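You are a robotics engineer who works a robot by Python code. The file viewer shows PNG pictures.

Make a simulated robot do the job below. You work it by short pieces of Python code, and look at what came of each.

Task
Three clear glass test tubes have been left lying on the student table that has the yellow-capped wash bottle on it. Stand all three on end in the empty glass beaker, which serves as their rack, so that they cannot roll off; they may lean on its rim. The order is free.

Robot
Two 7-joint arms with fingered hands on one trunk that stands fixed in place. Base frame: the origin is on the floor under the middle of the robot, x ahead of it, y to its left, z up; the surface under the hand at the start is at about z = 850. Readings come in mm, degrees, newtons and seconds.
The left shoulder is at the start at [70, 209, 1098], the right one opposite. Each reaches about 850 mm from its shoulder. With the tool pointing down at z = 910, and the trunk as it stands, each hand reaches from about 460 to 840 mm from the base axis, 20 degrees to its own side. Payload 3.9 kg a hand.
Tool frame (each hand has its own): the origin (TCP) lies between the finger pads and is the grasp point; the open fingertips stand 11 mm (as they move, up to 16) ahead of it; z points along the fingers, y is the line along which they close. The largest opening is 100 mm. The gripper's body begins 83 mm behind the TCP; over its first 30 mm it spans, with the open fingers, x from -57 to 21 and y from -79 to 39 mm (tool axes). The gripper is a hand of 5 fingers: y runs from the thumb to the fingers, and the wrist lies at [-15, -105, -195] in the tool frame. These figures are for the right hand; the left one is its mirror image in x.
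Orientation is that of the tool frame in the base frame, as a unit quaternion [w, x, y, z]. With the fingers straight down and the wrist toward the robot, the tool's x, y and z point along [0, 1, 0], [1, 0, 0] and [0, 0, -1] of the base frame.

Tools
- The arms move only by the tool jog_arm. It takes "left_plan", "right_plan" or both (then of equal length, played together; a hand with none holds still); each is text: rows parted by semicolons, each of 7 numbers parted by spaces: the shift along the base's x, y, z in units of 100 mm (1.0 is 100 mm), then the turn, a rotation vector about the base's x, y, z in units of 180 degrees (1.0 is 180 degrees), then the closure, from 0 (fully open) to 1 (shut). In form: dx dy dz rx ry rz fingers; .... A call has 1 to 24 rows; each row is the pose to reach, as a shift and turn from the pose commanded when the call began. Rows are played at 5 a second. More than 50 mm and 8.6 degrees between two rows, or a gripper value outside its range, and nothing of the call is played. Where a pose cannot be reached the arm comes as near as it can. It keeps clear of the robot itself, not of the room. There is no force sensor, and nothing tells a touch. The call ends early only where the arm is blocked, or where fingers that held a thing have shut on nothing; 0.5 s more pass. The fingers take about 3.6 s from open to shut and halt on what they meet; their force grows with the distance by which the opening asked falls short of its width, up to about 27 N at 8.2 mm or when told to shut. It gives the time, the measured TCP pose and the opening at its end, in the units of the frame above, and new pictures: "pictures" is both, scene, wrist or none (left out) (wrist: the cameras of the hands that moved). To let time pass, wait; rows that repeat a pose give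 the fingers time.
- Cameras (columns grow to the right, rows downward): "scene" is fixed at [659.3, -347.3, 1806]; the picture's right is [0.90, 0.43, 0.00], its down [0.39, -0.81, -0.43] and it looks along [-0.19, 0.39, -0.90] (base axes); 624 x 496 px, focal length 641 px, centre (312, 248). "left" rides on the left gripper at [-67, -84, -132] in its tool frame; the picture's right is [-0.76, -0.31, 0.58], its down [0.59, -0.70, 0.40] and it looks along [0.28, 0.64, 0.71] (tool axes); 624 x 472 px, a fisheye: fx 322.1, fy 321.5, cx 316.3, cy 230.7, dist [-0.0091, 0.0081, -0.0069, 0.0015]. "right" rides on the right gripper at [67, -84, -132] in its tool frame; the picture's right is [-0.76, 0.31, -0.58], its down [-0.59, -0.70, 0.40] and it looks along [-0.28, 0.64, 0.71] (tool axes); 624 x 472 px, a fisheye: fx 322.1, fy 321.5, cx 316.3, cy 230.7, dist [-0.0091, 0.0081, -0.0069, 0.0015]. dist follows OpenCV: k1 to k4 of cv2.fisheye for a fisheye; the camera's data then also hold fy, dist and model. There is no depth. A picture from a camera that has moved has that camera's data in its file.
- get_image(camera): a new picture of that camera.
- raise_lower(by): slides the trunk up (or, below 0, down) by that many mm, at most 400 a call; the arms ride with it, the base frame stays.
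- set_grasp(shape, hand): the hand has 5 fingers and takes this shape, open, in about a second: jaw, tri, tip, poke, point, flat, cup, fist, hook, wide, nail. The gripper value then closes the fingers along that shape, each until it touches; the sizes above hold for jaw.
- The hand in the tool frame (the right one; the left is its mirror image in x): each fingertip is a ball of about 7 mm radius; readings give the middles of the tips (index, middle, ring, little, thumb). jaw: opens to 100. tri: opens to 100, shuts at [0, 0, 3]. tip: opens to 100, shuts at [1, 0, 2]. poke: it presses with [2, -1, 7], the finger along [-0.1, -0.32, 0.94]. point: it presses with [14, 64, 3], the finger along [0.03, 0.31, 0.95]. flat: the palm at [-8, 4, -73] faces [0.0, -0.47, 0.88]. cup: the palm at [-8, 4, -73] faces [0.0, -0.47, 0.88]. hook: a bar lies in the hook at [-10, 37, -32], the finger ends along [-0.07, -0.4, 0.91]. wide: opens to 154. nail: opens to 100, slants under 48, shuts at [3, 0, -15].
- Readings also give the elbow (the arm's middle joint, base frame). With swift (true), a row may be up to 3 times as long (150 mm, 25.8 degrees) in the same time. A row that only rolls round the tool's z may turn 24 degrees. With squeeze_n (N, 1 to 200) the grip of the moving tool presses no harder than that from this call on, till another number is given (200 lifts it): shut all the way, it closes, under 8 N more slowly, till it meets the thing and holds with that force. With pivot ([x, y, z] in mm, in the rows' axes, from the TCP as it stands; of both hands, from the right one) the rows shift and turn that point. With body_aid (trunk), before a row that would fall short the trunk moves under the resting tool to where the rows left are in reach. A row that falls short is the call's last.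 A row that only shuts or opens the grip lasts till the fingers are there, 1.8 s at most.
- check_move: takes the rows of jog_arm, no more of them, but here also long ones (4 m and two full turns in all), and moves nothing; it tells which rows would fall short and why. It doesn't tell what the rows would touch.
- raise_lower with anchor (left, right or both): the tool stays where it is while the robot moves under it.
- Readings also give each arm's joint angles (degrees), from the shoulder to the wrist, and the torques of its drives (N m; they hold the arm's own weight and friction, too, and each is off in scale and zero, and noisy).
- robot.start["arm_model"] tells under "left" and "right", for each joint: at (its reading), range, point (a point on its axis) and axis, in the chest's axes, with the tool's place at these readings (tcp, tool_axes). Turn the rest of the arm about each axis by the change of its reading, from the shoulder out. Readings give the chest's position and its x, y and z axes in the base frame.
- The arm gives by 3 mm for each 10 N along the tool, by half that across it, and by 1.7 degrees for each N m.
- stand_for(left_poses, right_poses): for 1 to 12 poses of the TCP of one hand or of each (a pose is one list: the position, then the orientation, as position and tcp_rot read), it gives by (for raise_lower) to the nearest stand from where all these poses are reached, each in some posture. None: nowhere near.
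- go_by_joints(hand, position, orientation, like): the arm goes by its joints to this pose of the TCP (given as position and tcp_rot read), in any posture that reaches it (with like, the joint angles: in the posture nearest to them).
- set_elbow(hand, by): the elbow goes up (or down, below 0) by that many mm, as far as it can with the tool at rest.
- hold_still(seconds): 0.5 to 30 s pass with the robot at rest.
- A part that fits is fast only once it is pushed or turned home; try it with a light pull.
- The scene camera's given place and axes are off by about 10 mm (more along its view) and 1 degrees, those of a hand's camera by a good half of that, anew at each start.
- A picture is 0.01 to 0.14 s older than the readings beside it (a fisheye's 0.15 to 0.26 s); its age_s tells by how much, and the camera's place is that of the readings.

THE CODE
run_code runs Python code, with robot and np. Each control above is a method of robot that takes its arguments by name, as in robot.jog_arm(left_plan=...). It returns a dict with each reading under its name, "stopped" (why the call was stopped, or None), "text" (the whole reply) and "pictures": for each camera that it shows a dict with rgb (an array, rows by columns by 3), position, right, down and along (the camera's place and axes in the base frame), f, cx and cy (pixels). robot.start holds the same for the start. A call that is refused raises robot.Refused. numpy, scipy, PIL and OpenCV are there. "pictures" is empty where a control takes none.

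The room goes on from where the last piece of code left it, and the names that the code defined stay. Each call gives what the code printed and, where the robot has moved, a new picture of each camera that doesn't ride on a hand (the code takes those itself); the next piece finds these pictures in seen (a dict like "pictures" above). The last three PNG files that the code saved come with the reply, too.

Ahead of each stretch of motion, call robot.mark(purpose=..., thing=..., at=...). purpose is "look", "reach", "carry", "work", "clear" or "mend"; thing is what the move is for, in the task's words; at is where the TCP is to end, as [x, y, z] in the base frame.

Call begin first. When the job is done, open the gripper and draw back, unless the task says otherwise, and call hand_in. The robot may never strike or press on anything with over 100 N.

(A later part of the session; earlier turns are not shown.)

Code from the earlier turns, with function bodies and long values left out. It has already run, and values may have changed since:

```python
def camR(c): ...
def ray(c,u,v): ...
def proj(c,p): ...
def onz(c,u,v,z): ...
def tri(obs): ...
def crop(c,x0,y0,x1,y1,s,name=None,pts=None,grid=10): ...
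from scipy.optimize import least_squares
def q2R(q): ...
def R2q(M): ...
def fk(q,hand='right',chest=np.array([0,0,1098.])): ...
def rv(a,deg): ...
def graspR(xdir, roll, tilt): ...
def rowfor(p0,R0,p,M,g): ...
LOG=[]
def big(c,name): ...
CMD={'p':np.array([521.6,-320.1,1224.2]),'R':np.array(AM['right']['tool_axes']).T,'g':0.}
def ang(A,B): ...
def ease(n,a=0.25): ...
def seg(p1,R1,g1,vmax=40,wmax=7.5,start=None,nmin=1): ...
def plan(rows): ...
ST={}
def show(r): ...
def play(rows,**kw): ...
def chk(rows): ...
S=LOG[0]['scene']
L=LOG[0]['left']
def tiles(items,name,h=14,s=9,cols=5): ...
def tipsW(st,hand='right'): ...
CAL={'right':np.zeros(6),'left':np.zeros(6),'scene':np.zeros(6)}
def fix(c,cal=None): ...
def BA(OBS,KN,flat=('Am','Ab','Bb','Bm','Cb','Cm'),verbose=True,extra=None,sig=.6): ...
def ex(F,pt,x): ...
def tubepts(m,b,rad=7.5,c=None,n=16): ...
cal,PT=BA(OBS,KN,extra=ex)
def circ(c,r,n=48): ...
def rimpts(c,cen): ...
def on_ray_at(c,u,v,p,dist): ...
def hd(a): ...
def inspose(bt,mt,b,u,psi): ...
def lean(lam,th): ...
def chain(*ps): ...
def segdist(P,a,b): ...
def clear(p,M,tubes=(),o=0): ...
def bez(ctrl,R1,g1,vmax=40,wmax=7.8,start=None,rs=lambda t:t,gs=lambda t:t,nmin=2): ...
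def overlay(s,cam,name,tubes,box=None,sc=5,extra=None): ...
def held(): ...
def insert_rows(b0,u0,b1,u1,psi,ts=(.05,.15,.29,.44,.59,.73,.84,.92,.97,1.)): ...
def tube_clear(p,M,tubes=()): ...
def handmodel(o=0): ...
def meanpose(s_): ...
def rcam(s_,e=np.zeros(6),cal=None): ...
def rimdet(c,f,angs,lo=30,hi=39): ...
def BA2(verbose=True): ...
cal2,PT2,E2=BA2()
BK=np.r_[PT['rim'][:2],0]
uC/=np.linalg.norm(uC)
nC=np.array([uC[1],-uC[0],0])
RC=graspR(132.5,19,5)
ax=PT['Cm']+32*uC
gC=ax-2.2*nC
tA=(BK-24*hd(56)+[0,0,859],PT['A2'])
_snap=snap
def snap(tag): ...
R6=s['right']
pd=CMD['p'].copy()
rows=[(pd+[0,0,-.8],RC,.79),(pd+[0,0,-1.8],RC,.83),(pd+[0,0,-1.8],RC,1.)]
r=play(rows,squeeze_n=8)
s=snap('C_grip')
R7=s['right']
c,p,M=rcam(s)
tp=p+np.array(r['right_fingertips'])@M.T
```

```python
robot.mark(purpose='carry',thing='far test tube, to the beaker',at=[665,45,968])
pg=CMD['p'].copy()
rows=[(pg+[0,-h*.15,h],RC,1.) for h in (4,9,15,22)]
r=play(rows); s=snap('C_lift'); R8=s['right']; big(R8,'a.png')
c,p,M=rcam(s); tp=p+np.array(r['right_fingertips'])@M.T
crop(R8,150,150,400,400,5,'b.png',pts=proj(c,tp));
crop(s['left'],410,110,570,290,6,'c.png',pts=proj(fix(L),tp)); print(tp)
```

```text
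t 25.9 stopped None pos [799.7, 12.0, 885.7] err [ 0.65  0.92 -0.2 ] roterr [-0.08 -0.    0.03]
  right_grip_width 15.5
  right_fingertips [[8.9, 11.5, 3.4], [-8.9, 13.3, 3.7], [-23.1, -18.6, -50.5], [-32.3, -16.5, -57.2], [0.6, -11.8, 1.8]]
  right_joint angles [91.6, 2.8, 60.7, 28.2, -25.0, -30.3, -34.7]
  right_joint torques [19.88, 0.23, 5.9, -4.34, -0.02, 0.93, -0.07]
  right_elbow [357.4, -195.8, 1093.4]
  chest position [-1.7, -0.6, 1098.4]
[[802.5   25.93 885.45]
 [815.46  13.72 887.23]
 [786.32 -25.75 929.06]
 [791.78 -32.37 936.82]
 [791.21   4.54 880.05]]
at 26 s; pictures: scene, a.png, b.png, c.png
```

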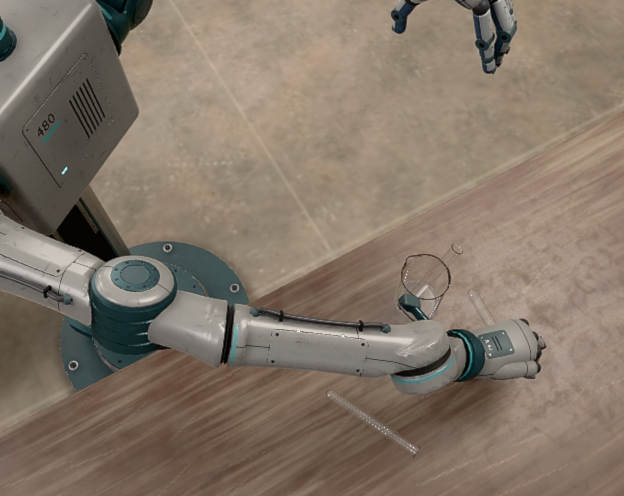

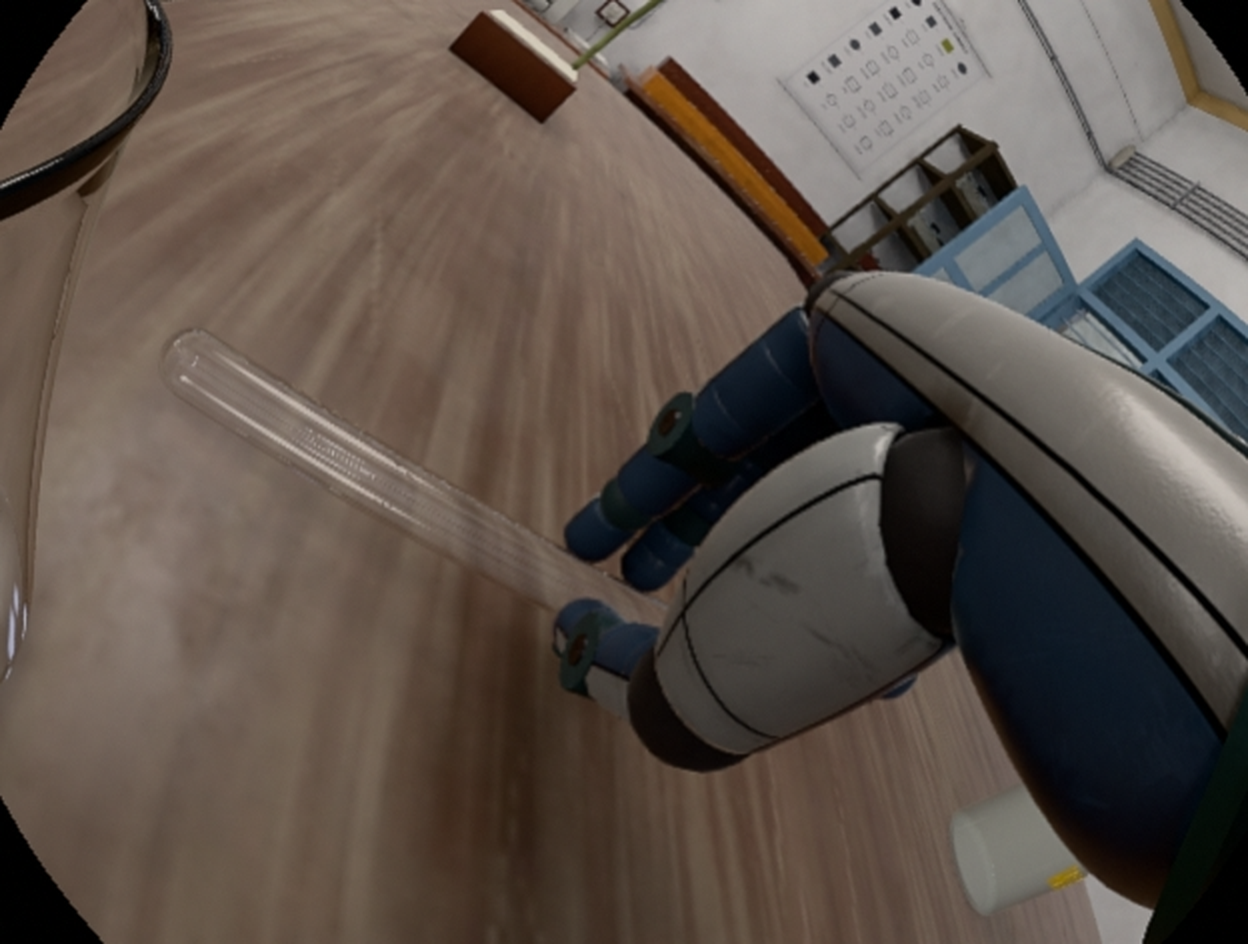

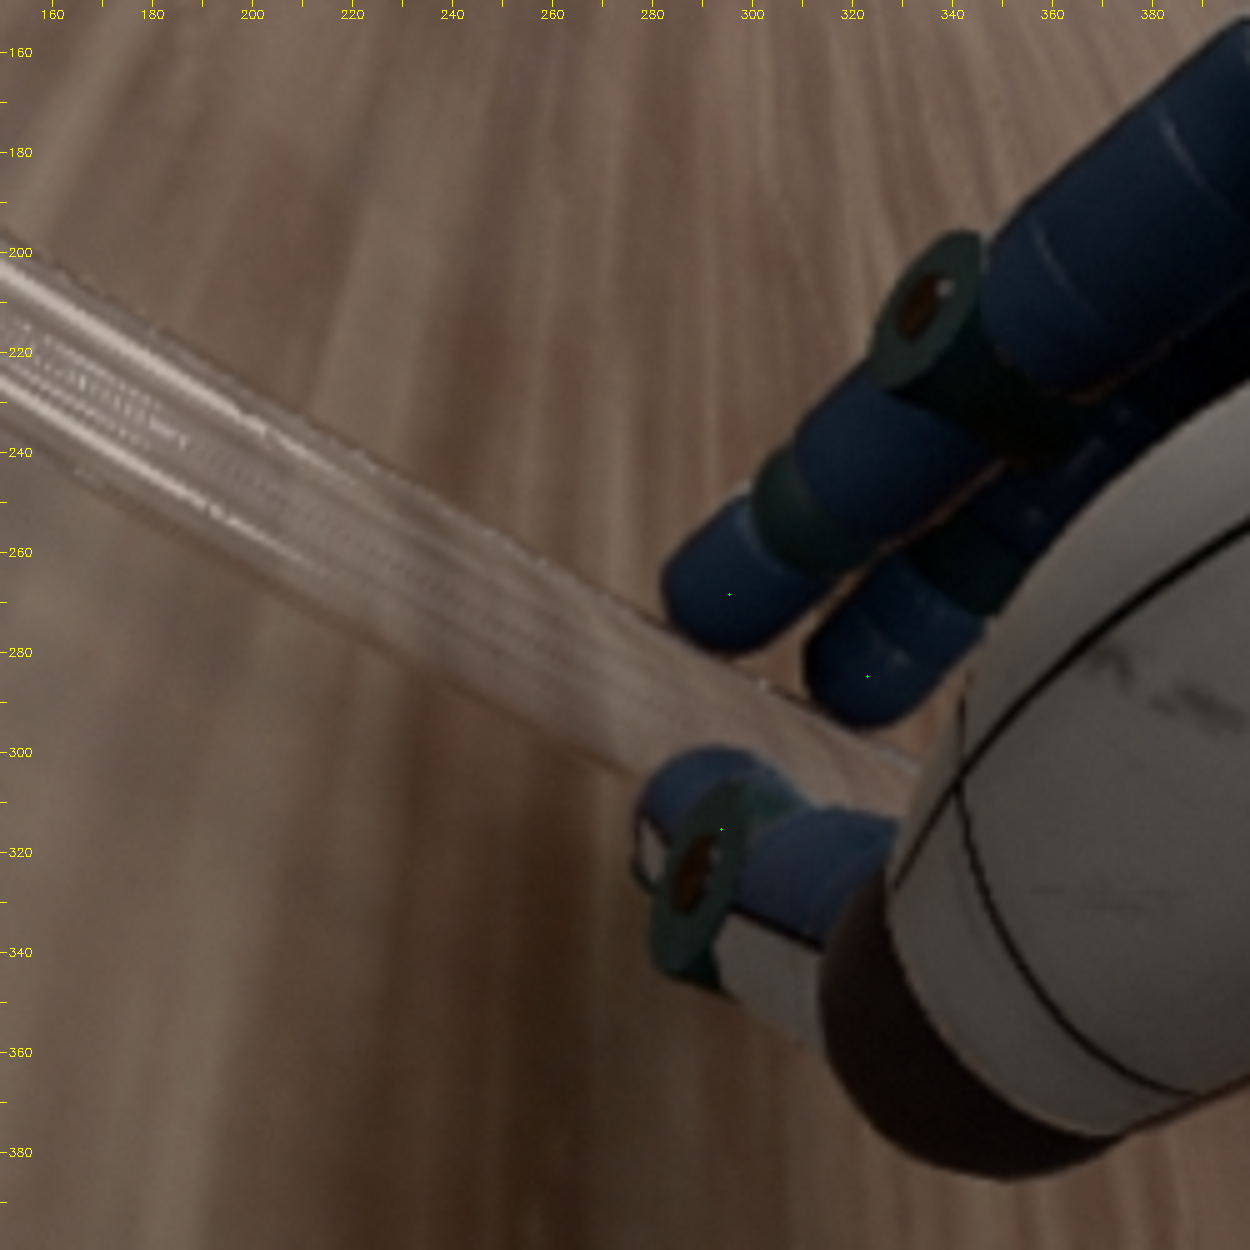

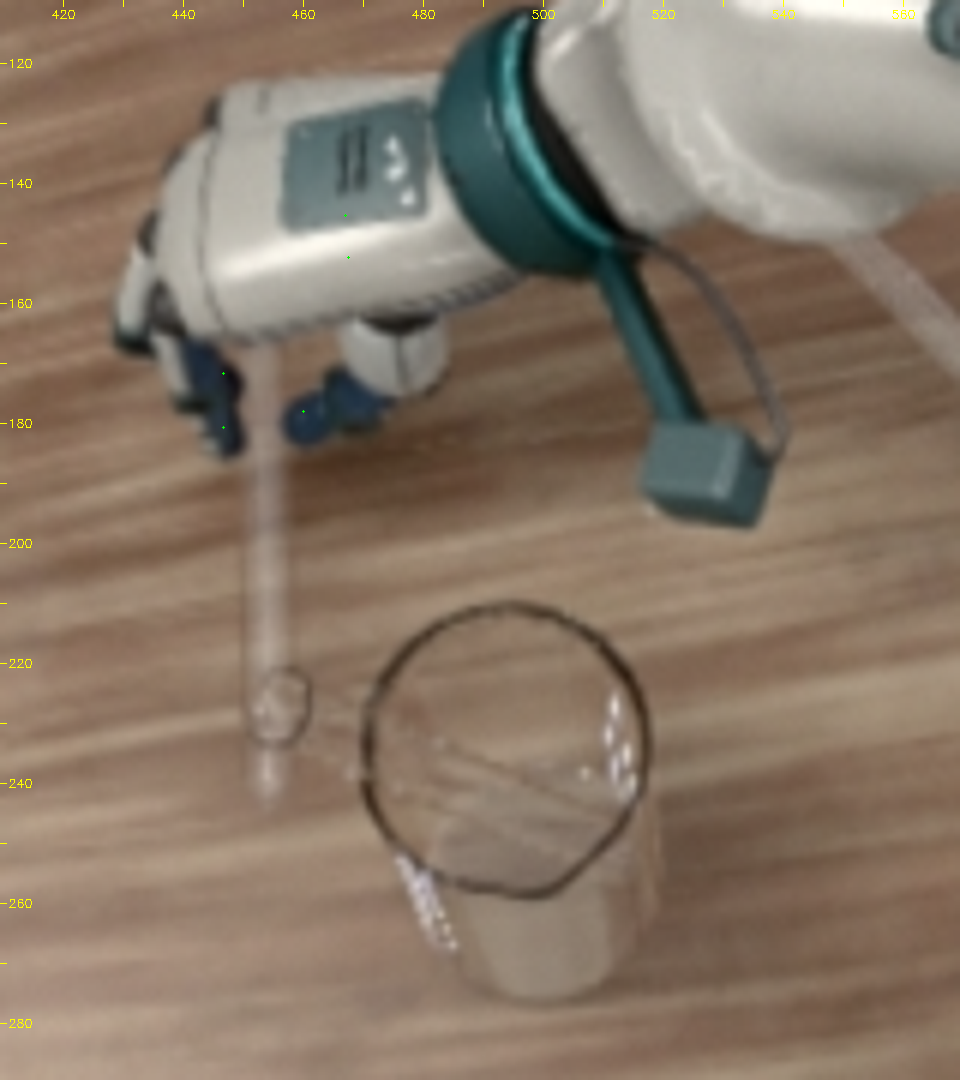

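```python
s2=snap('C_lift2'); 
it=[('R',R8,96.8,179.8),('R2',s2['right'],96.8,179.8),('L',s2['left'],454,239.5),('S',s2['scene'],472.5,294.5),('g',R7,300,290),('g',R8,300,290),('g2',s2['right'],300,290)]
tiles(it,'a.png',h=22,s=7,cols=4)
bw,res=tri([(rcam(s2)[0],96.8,179.8),(fix(L),454,239.5),(fix(S),472.5,294.5)]);print(bw,res)
```

```text
[720.65  87.12 863.58] [1.6, 1.6, 2.0]
at 26 s; pictures: a.png
```

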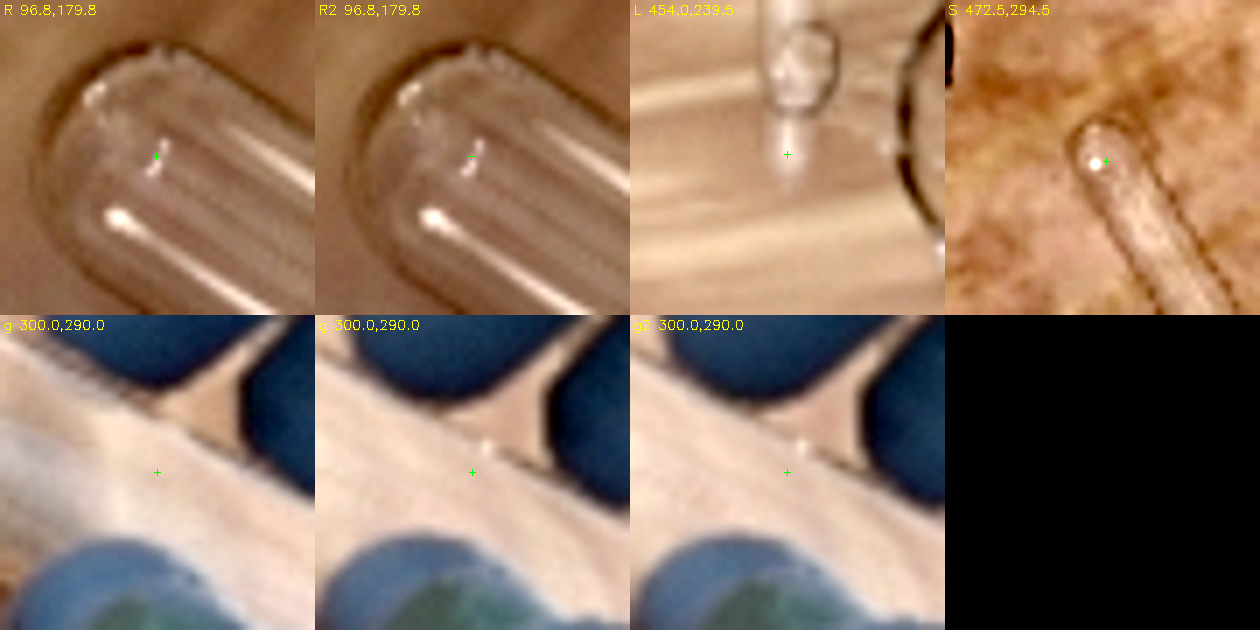

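```python
r=robot.hold_still(seconds=3); ST['r']=r; show(r); s3=snap('C_lift3')
it=[('R2',s2['right'],96.8,179.8),('R3',s3['right'],96.8,179.8),('L',s3['left'],454,239.5),('S',s3['scene'],472.5,294.5),('g2',s2['right'],300,290),('g3',s3['right'],300,290),('g2',s2['right'],265,283),('g3',s3['right'],265,283)]
tiles(it,'a.png',h=22,s=7,cols=4)
```

```text
t 28.9 stopped None pos [799.9, 11.6, 885.7] err [ 0.85  0.52 -0.2 ] roterr [-0.02 -0.15  0.03]
  right_grip_width 15.3
  right_fingertips [[8.9, 11.5, 3.4], [-8.9, 13.3, 3.7], [-23.1, -18.6, -50.5], [-32.3, -16.5, -57.2], [0.6, -11.8, 1.8]]
  right_joint angles [91.6, 2.8, 60.7, 28.1, -25.0, -30.3, -34.7]
  right_joint torques [18.78, -0.11, 6.07, -4.81, 0.03, 0.86, -0.12]
  right_elbow [357.4, -195.8, 1093.4]
  chest position [-1.7, -0.7, 1098.4]
at 29 s; pictures: scene, a.png
```

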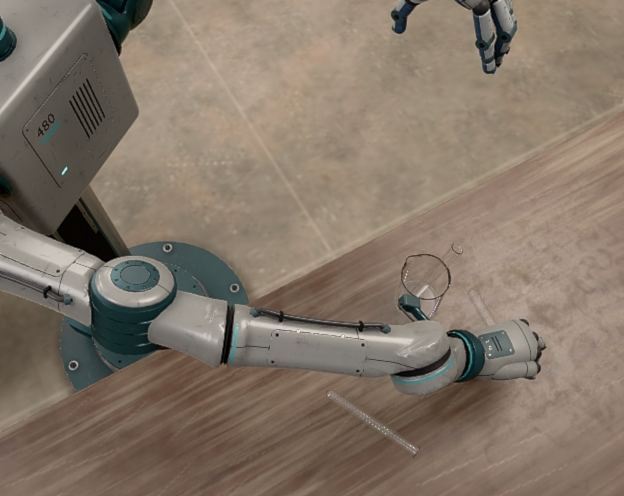

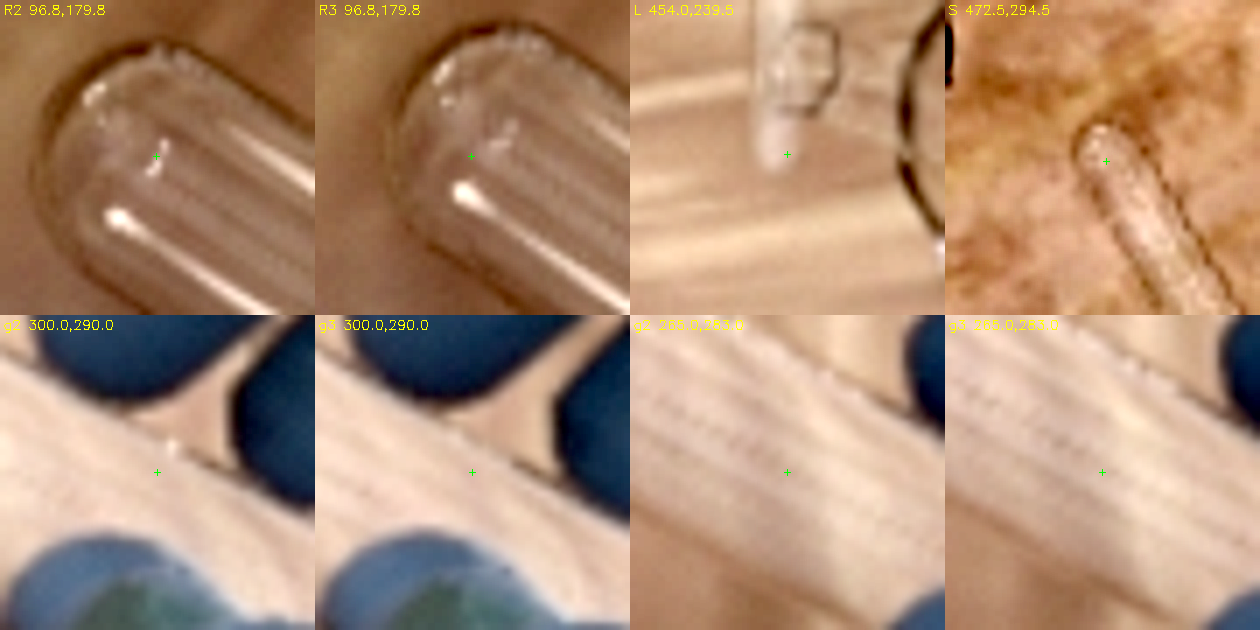

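```python
c,p,M=rcam(s3)
bw,res=tri([(c,100.8,177.6),(fix(s3['left']),452.3,237.7),(fix(S),473.6,295.3)]);print(bw,res)
print(tri([(rcam(s2)[0],95.8,180.2),(fix(s3['left']),454,239.5),(fix(S),472.5,294.5)]))
bt=(bw-p)@M; print(bt)
ft=np.array(r['right_fingertips'])
def f(x):
    a=p+M@[0,x[0],x[1]]; out=[]
    for u,v in [(300,287.3),(316,295.3),(265,266.5),(280,275.3),(250,291),(265,298.3)]:
        o,d=ray(c,u,v); n=np.cross(d,bw-a); n/=np.linalg.norm(n); out.append(abs((a-o)@n)-7.5)
    at=np.array([0,x[0],x[1]]);u=(bt-at)/np.linalg.norm(bt-at)
    out+=[np.linalg.norm(np.cross(ft[i]-at,u))-13.6 for i in (0,1,4)]
    return out
o=least_squares(f,[0,8]); print(o.x,o.fun)
at=np.array([0,*o.x]);u=(bt-at)/np.linalg.norm(bt-at); print(u)
for i in (0,1,4): d=ft[i]-at; d=d-(d@u)*u; print(i,d,np.degrees(np.arctan2(-d[2],abs(d[1]))))
```

```text
[723.04  87.32 864.46] [2.0, 0.8, 2.4]
(array([720.55,  87.7 , 862.45]), [1.7, 1.8, 2.2])
[109.02 -11.45   8.9 ]
[-0.17  9.41] [-0.74 -0.33 -0.41 -0.46 -0.72 -1.07  0.27  0.14  0.19]
[ 0.99 -0.1  -0.  ]
0 [ 1.26 12.46 -5.97] 25.620810917589598
1 [ 1.26 12.41 -5.76] 24.875752634717795
4 [ -1.22 -11.45  -7.6 ] 33.58633582355318
at 29 s; pictures: none, as the robot has not moved
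```

```python
mt=bt-142.5*u
Rn=graspR(100,0,0); pn=np.array([759,-45,867.6])
robot.mark(purpose='mend',thing='far test tube, drawn nearer for a firmer grip',at=[float(v) for v in pn])
rows=bez([CMD['p']+[-10,-20,0],pn+[0,0,20],pn],Rn,1.,vmax=16,wmax=5.5)
for p,M,g in rows: print(p.round(0),(p+M@bt).round(1),(p+M@mt).round(1),np.array(list(clear(p,M,[tA]).values())).min(0),round(np.linalg.norm(p+M@[-15,-105,-195]-[69.5,-208.7,1097.5])))
if chk(rows) and min((p+M@bt)[2] for p,M,g in rows)>857:
    r=play(rows); s=snap('C_set'); big(s['right'],'a.png'); overlay(s,'left','b.png',[held()],sc=6);overlay(s,'right','c.png',[held()],box=(60,60,400,400),sc=4);
```

```text
[796.   6. 886.] [722.7  85.4 866.4] [821.7 -16.2 880.1] [40 20 70] 618
[790.  -4. 886.] [721.9  80.8 869. ] [813.4 -28.1 879.1] [45 21 72] 611
[783. -14. 885.] [720.6  75.2 870.8] [803.8 -40.3 877.9] [51 21 73] 605
[775. -24. 884.] [719.4  69.4 871.5] [793.8 -52.  876. ] [55 20 74] 600
[768. -33. 882.] [719.3  64.4 870.6] [784.3 -62.4 873. ] [58 19 73] 597
[763. -40. 878.] [720.9  60.8 867.9] [776.1 -70.5 868.7] [59 15 69] 596
[760. -44. 872.] [725.1  59.7 862.8] [770.  -75.5 862.5] [57 10 62] 600
[759. -45. 868.] [728.8  60.4 858.7] [767.9 -76.7 858. ] [55  6 55] 604
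t 30.9 stopped None pos [759.2, -42.5, 868.2] err [0.2 2.5 0.6] roterr [0.24 0.1  0.14]
  right_grip_width 15.4
  right_fingertips [[8.9, 11.5, 3.4], [-7.9, 14.7, 2.7], [-23.1, -18.6, -50.5], [-32.3, -16.5, -57.2], [0.6, -11.8, 1.8]]
  right_joint angles [107.8, -3.2, 25.3, 42.7, -26.8, -37.9, 28.3]
  right_joint torques [16.87, 0.52, 3.71, -7.47, -0.23, 0.41, -0.12]
  right_elbow [351.2, -178.8, 1160.6]
  chest position [-1.9, -0.7, 1098.9]
at 31 s; pictures: scene, a.png, b.png, c.png
```

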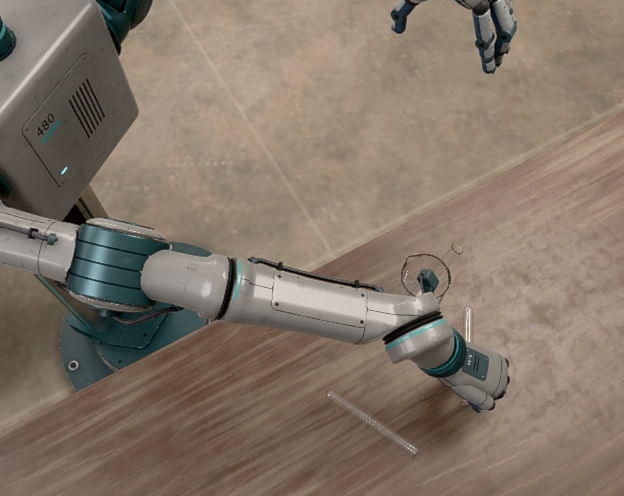

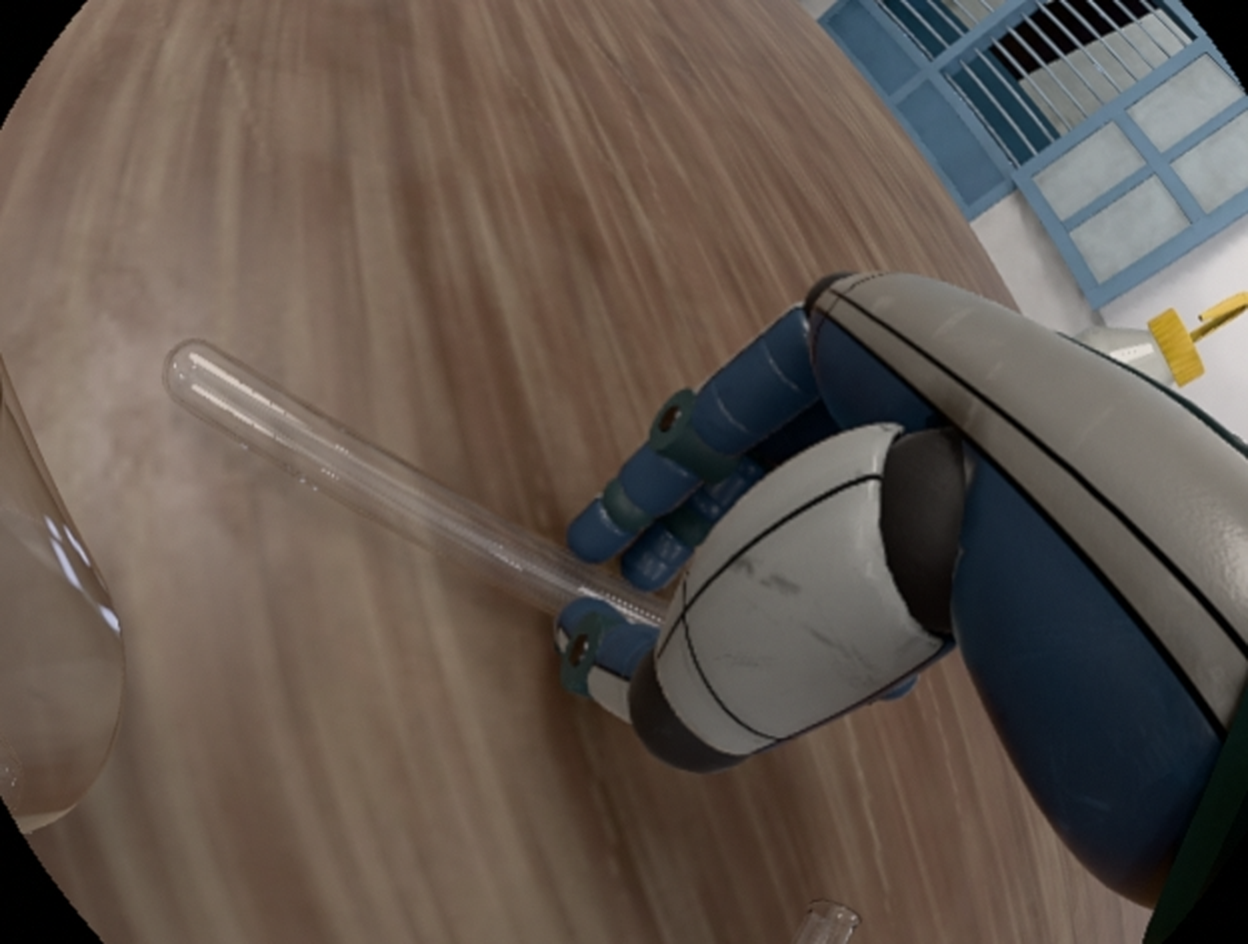

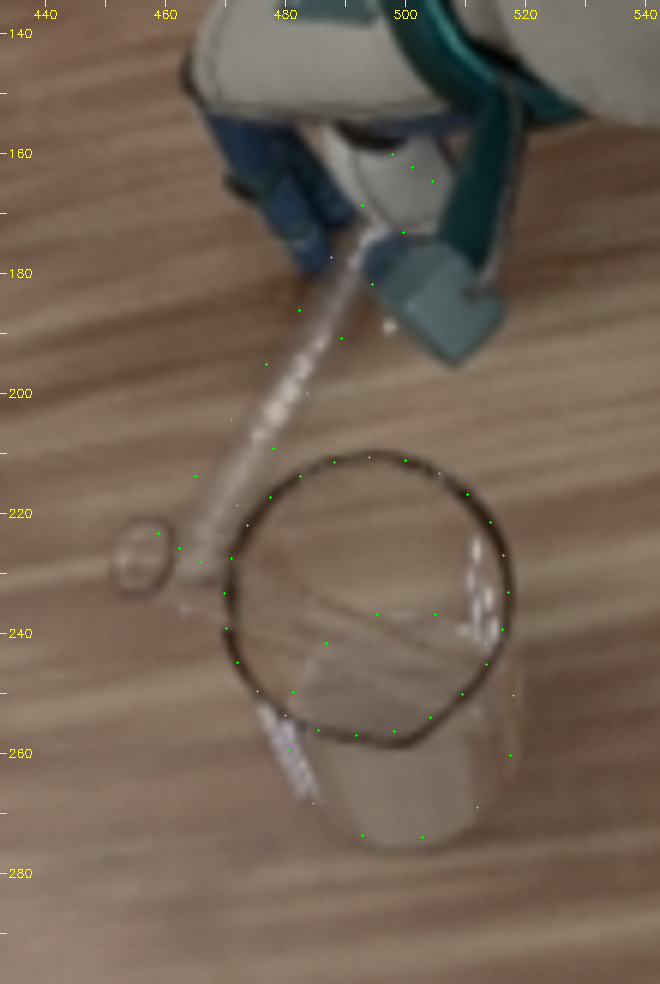

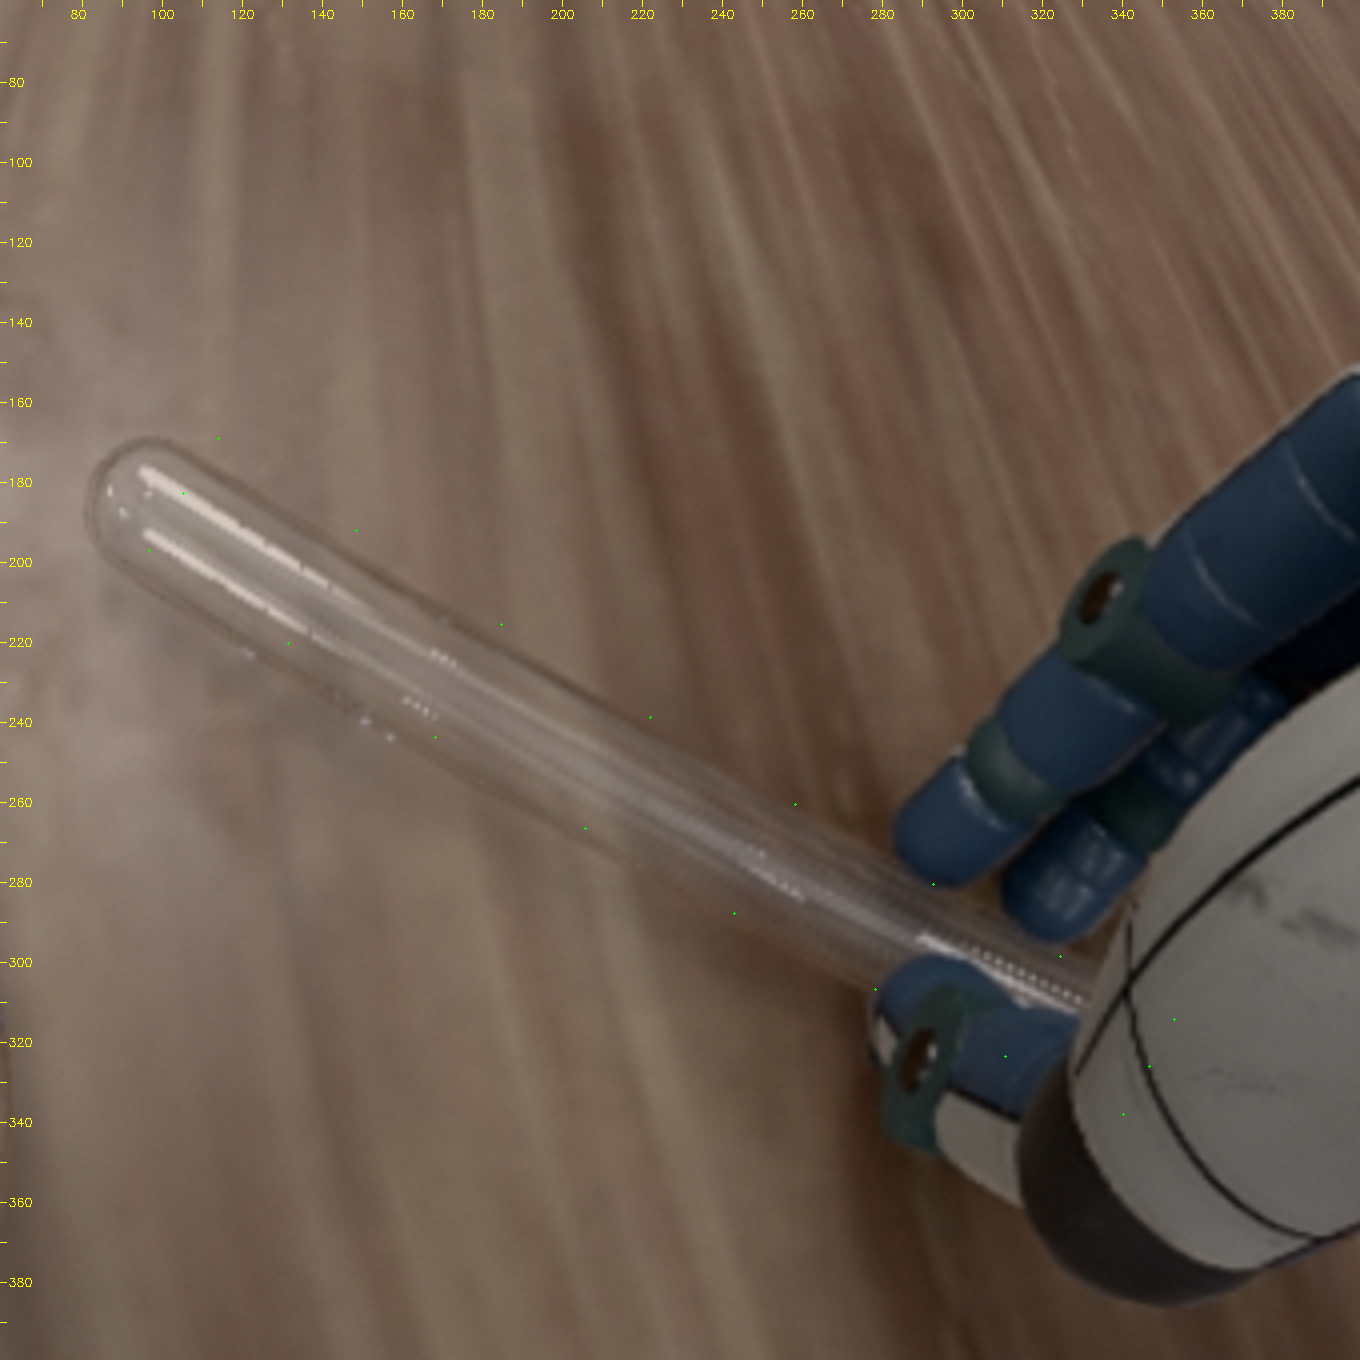

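```python
c,p,M=rcam(s); bw=onz(c,96.6,185,857.6); print(bw,tri([(c,96.6,185),(fix(s['left']),465,227.5)]))
a=p+M@[0,0,9.4]; u2=a-bw; u2[2]=0; print(np.linalg.norm(u2)); u2/=np.linalg.norm(u2); xd=np.degrees(np.arctan2(-u2[1],-u2[0])); print(xd)
g2=bw+120*u2-(p-CMD['p']); g2[2]=861.3; R2_=graspR(xd,0,0); print(g2,np.linalg.norm(g2+R2_@[-15,-105,-195]-[69.5,-208.7,1097.5]))
st_=(CMD['p'].copy(),CMD['R'].copy(),.75)
rows=[st_]+seg(g2,R2_,.75,vmax=6,wmax=4,start=st_)+[(g2,R2_,1.)]
if chk(rows):
    r=play(rows,squeeze_n=10); s=snap('C_regrip'); big(s['right'],'a.png')
    c,p,M=rcam(s); tp=p+np.array(r['right_fingertips'])@M.T; print(tp)
    crop(s['right'],150,150,400,400,5,'b.png',pts=proj(c,tp)); crop(s['left'],410,110,570,290,6,'c.png',pts=proj(fix(s['left']),tp));
```

```text
[725.97  62.47 857.6 ] (array([722.85,  59.8 , 862.25]), [1.3, 1.3])
111.11666185786112
107.16038606750833
[761.62 -53.46 861.3 ] 607.662277707062
t 33.8 stopped None pos [760.5, -53.1, 862.5] err [-1.12  0.36  1.2 ] roterr [-0.16 -0.02 -0.33]
  right_grip_width 15.2
  right_fingertips [[8.2, 12.7, 3.1], [-7.9, 12.0, 4.3], [-23.6, -18.4, -46.2], [-31.2, -17.8, -54.1], [1.4, -14.0, 1.8]]
  right_joint angles [104.8, 0.5, 31.0, 40.4, -26.1, -38.6, 15.9]
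  right_joint torques [17.11, 0.05, 4.07, -6.38, -0.25, 0.59, -0.13]
  right_elbow [357.6, -197.6, 1149.0]
  chest position [-2.1, -0.7, 1098.8]
[[770.41 -41.77 858.86]
 [774.44 -57.37 857.68]
 [749.92 -81.2  908.2 ]
 [752.71 -88.28 916.11]
 [746.86 -56.07 860.16]]
at 34 s; pictures: scene, a.png, b.png, c.png
```

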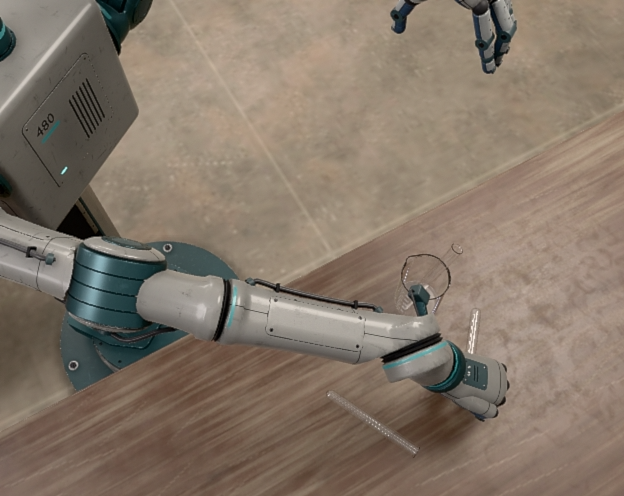

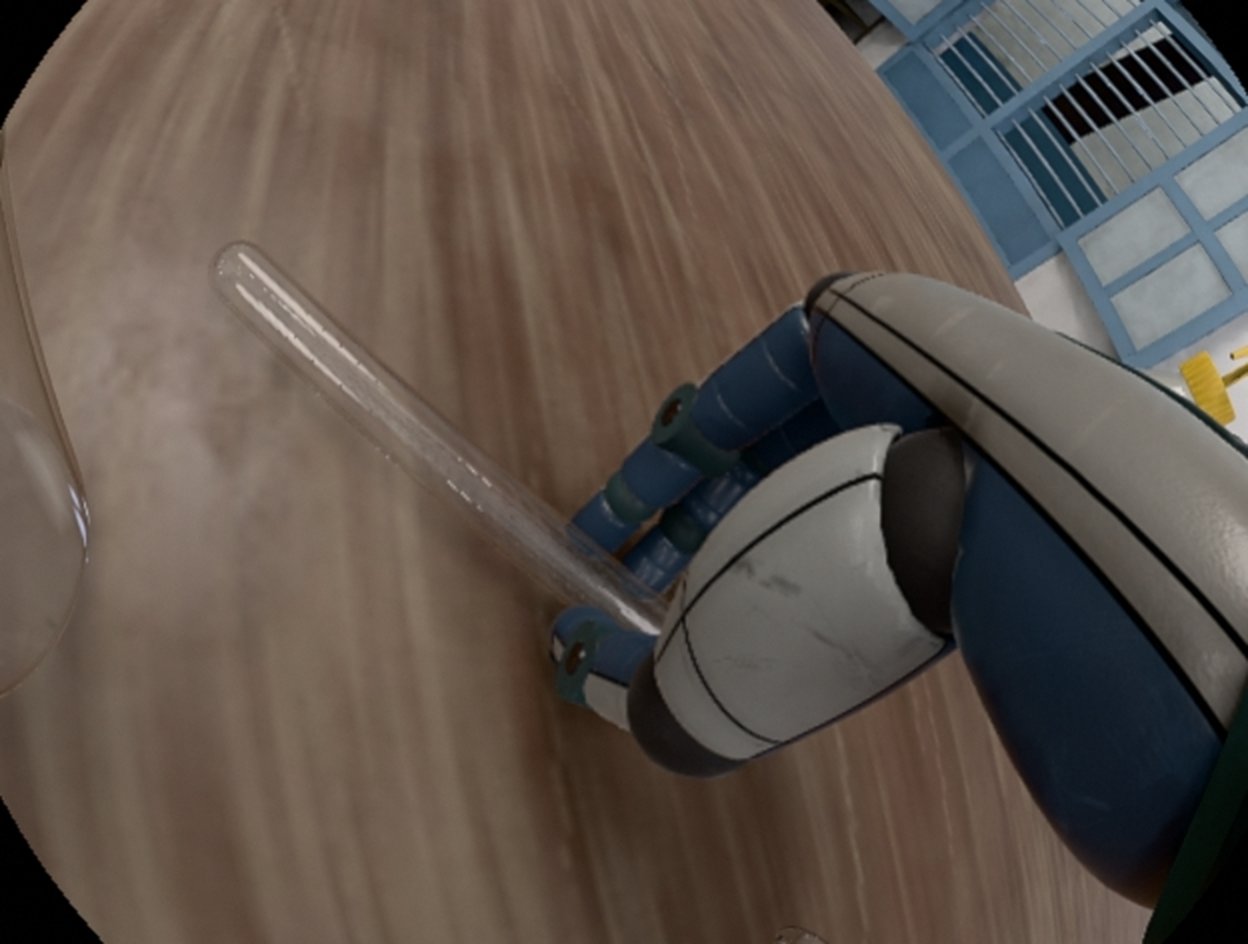

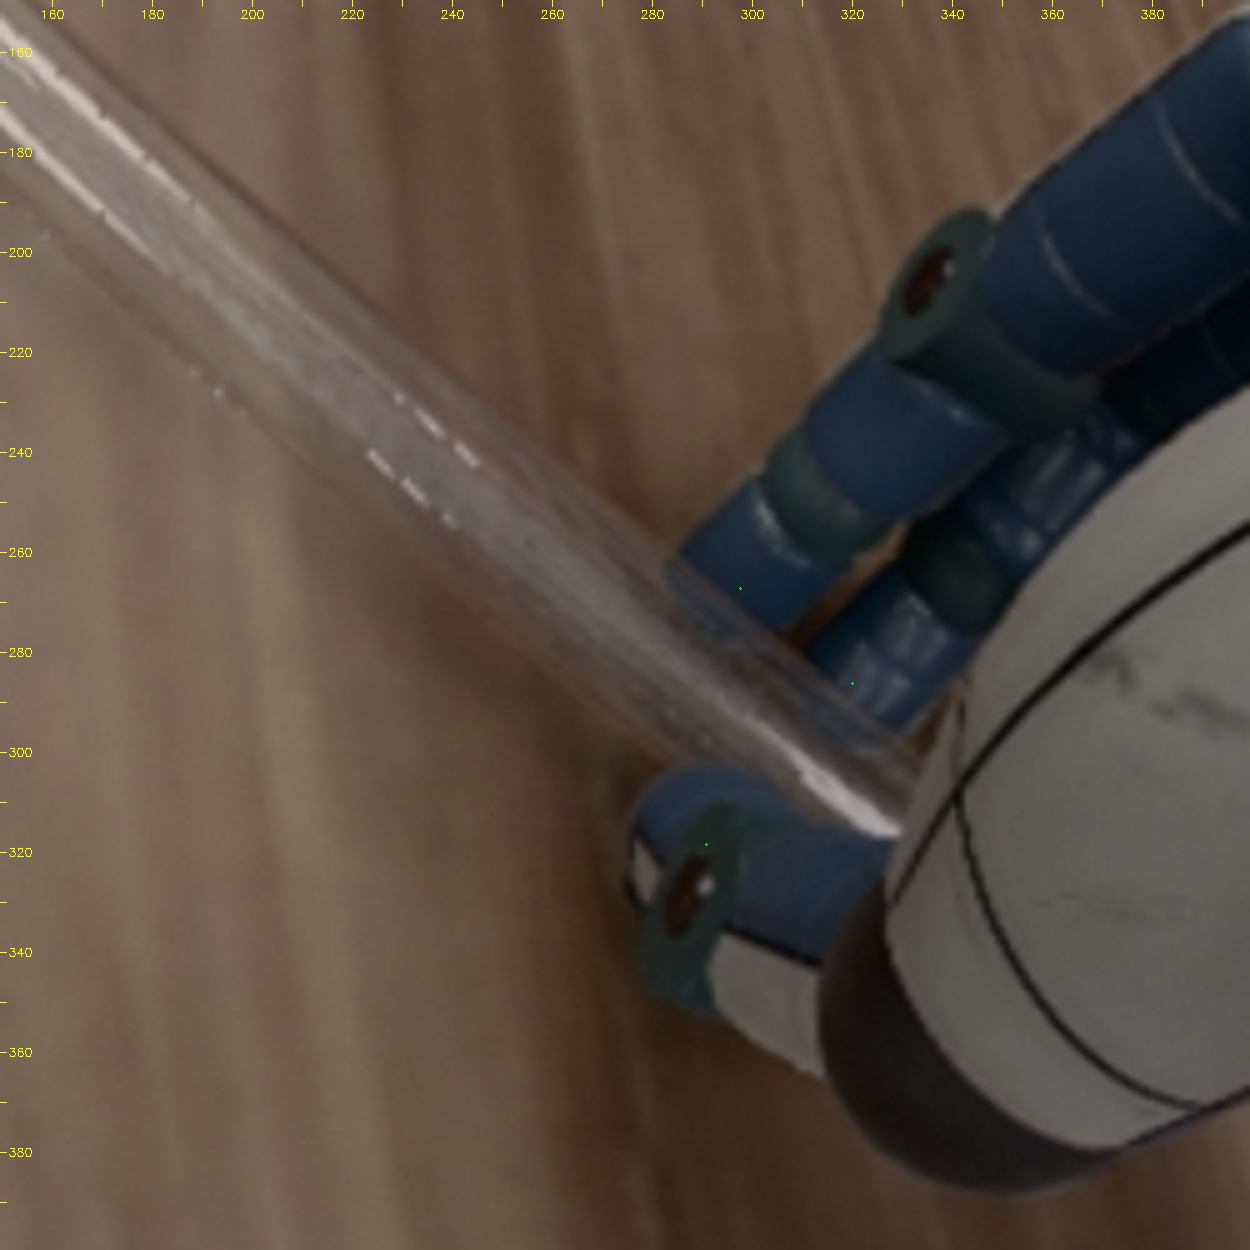

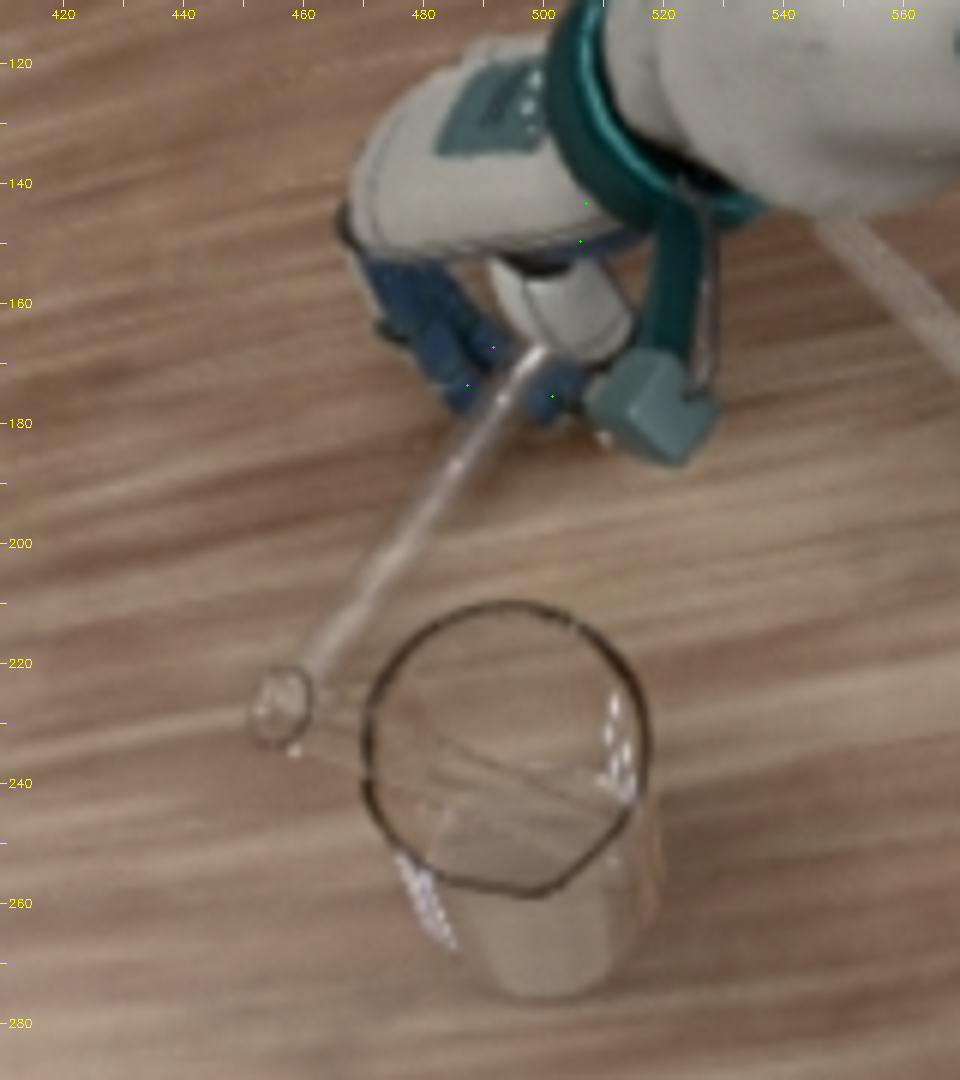

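```python
c,p,M=rcam(s); bw=onz(c,120.3,135.7,857.8); print(bw,tri([(c,120.3,135.7),(fix(s['scene']),476.3,312.5)]))
bt=(bw-p)@M; u=bt-[0,-.5,3.5];u/=np.linalg.norm(u); mt=bt-142.5*u; print(bt,mt)
lam=56; e1=hd(lam); e2=hd(lam+90); ZR=943.
def slot(a0,l0,a1,l1,z0=860.5):
    b=BK+a0*e1+l0*e2+[0,0,z0]; t=BK+a1*e1+l1*e2+[0,0,ZR]; return b,(t-b)/np.linalg.norm(t-b)
for psi in (30,50,70):
    for sl in [(-8,-19,8,-19),(-8,-19,2,-19),(-6,-19,0,-15),(-11,-18,11,-18)]:
        b,uu=slot(*sl); p_,M_=inspose(bt,mt,b,uu,psi)
        cl=clear(p_,M_,[tA],o=6); print(psi,sl,p_.round(0),tube_clear(p_,M_,[tA]),{k:cl[k] for k in('index','middle','thumb','palm','cam')},round(ang(M_,CMD['R'])))
overlay(LOG[8],'scene','a.png',[tA],sc=8);overlay(s,'left','b.png',[tA],sc=8);overlay(LOG[-2],'right','c.png',[tA],box=(0,150,150,450),sc=4);
```

```text
[736.94  63.56 857.8 ] (array([737.62,  64.08, 856.6 ]), [0.3, 0.3])
[118.71  11.43   4.  ] [-23.07  -2.82   3.4 ]
30 (-8, -19, 8, -19) [668.  48. 978.] [np.float64(4.4), np.float64(4.0)] {'index': [14, 106, -5], 'middle': [30, 123, 0], 'thumb': [29, 123, 31], 'palm': [23, 112, 53], 'cam': [127, 81, 156]} 130
30 (-8, -19, 2, -19) [663.  41. 979.] [np.float64(4.4), np.float64(4.0)] {'index': [13, 107, 3], 'middle': [31, 124, 8], 'thumb': [30, 120, 37], 'palm': [24, 110, 59], 'cam': [133, 69, 156]} 130
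30 (-6, -19, 0, -15) [656.  41. 979.] [np.float64(5.1), np.float64(2.1)] {'index': [11, 102, 6], 'middle': [28, 122, 12], 'thumb': [31, 115, 36], 'palm': [24, 105, 62], 'cam': [134, 61, 153]} 133
30 (-11, -18, 11, -18) [670.  53. 977.] [np.float64(3.8), np.float64(3.0)] {'index': [12, 104, -9], 'middle': [28, 122, -6], 'thumb': [28, 121, 27], 'palm': [23, 114, 50], 'cam': [125, 93, 158]} 130
50 (-8, -19, 8, -19) [669.  47. 978.] [np.float64(4.4), np.float64(4.0)] {'index': [17, 108, 1], 'middle': [33, 126, 6], 'thumb': [28, 121, 29], 'palm': [27, 115, 61], 'cam': [134, 78, 164]} 142
50 (-8, -19, 2, -19) [664.  40. 979.] [np.float64(4.4), np.float64(4.0)] {'index': [15, 109, 9], 'middle': [33, 126, 15], 'thumb': [29, 120, 34], 'palm': [28, 112, 66], 'cam': [139, 67, 164]} 143
50 (-6, -19, 0, -15) [657.  40. 980.] [np.float64(5.1), np.float64(2.1)] {'index': [12, 105, 12], 'middle': [30, 123, 19], 'thumb': [30, 117, 33], 'palm': [28, 107, 68], 'cam': [139, 63, 161]} 145
50 (-11, -18, 11, -18) [671.  52. 977.] [np.float64(3.8), np.float64(3.0)] {'index': [18, 107, -3], 'middle': [32, 124, 1], 'thumb': [27, 120, 26], 'palm': [27, 118, 57], 'cam': [132, 88, 164]} 141
70 (-8, -19, 8, -19) [669.  46. 978.] [np.float64(4.4), np.float64(4.0)] {'index': [19, 110, 8], 'middle': [36, 128, 13], 'thumb': [28, 120, 26], 'palm': [31, 117, 67], 'cam': [141, 70, 170]} 154
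70 (-8, -19, 2, -19) [665.  39. 979.] [np.float64(4.4), np.float64(4.0)] {'index': [17, 110, 15], 'middle': [34, 128, 22], 'thumb': [29, 118, 30], 'palm': [33, 113, 73], 'cam': [144, 62, 171]} 155
70 (-6, -19, 0, -15) [658.  39. 980.] [np.float64(5.1), np.float64(2.1)] {'index': [14, 106, 18], 'middle': [32, 125, 25], 'thumb': [30, 117, 28], 'palm': [33, 109, 74], 'cam': [143, 63, 169]} 158
70 (-11, -18, 11, -18) [672.  51. 977.] [np.float64(3.8), np.float64(3.0)] {'index': [20, 109, 3], 'middle': [36, 126, 8], 'thumb': [26, 118, 23], 'palm': [31, 120, 64], 'cam': [138, 78, 170]} 153
at 34 s; pictures: a.png, b.png, c.png
```

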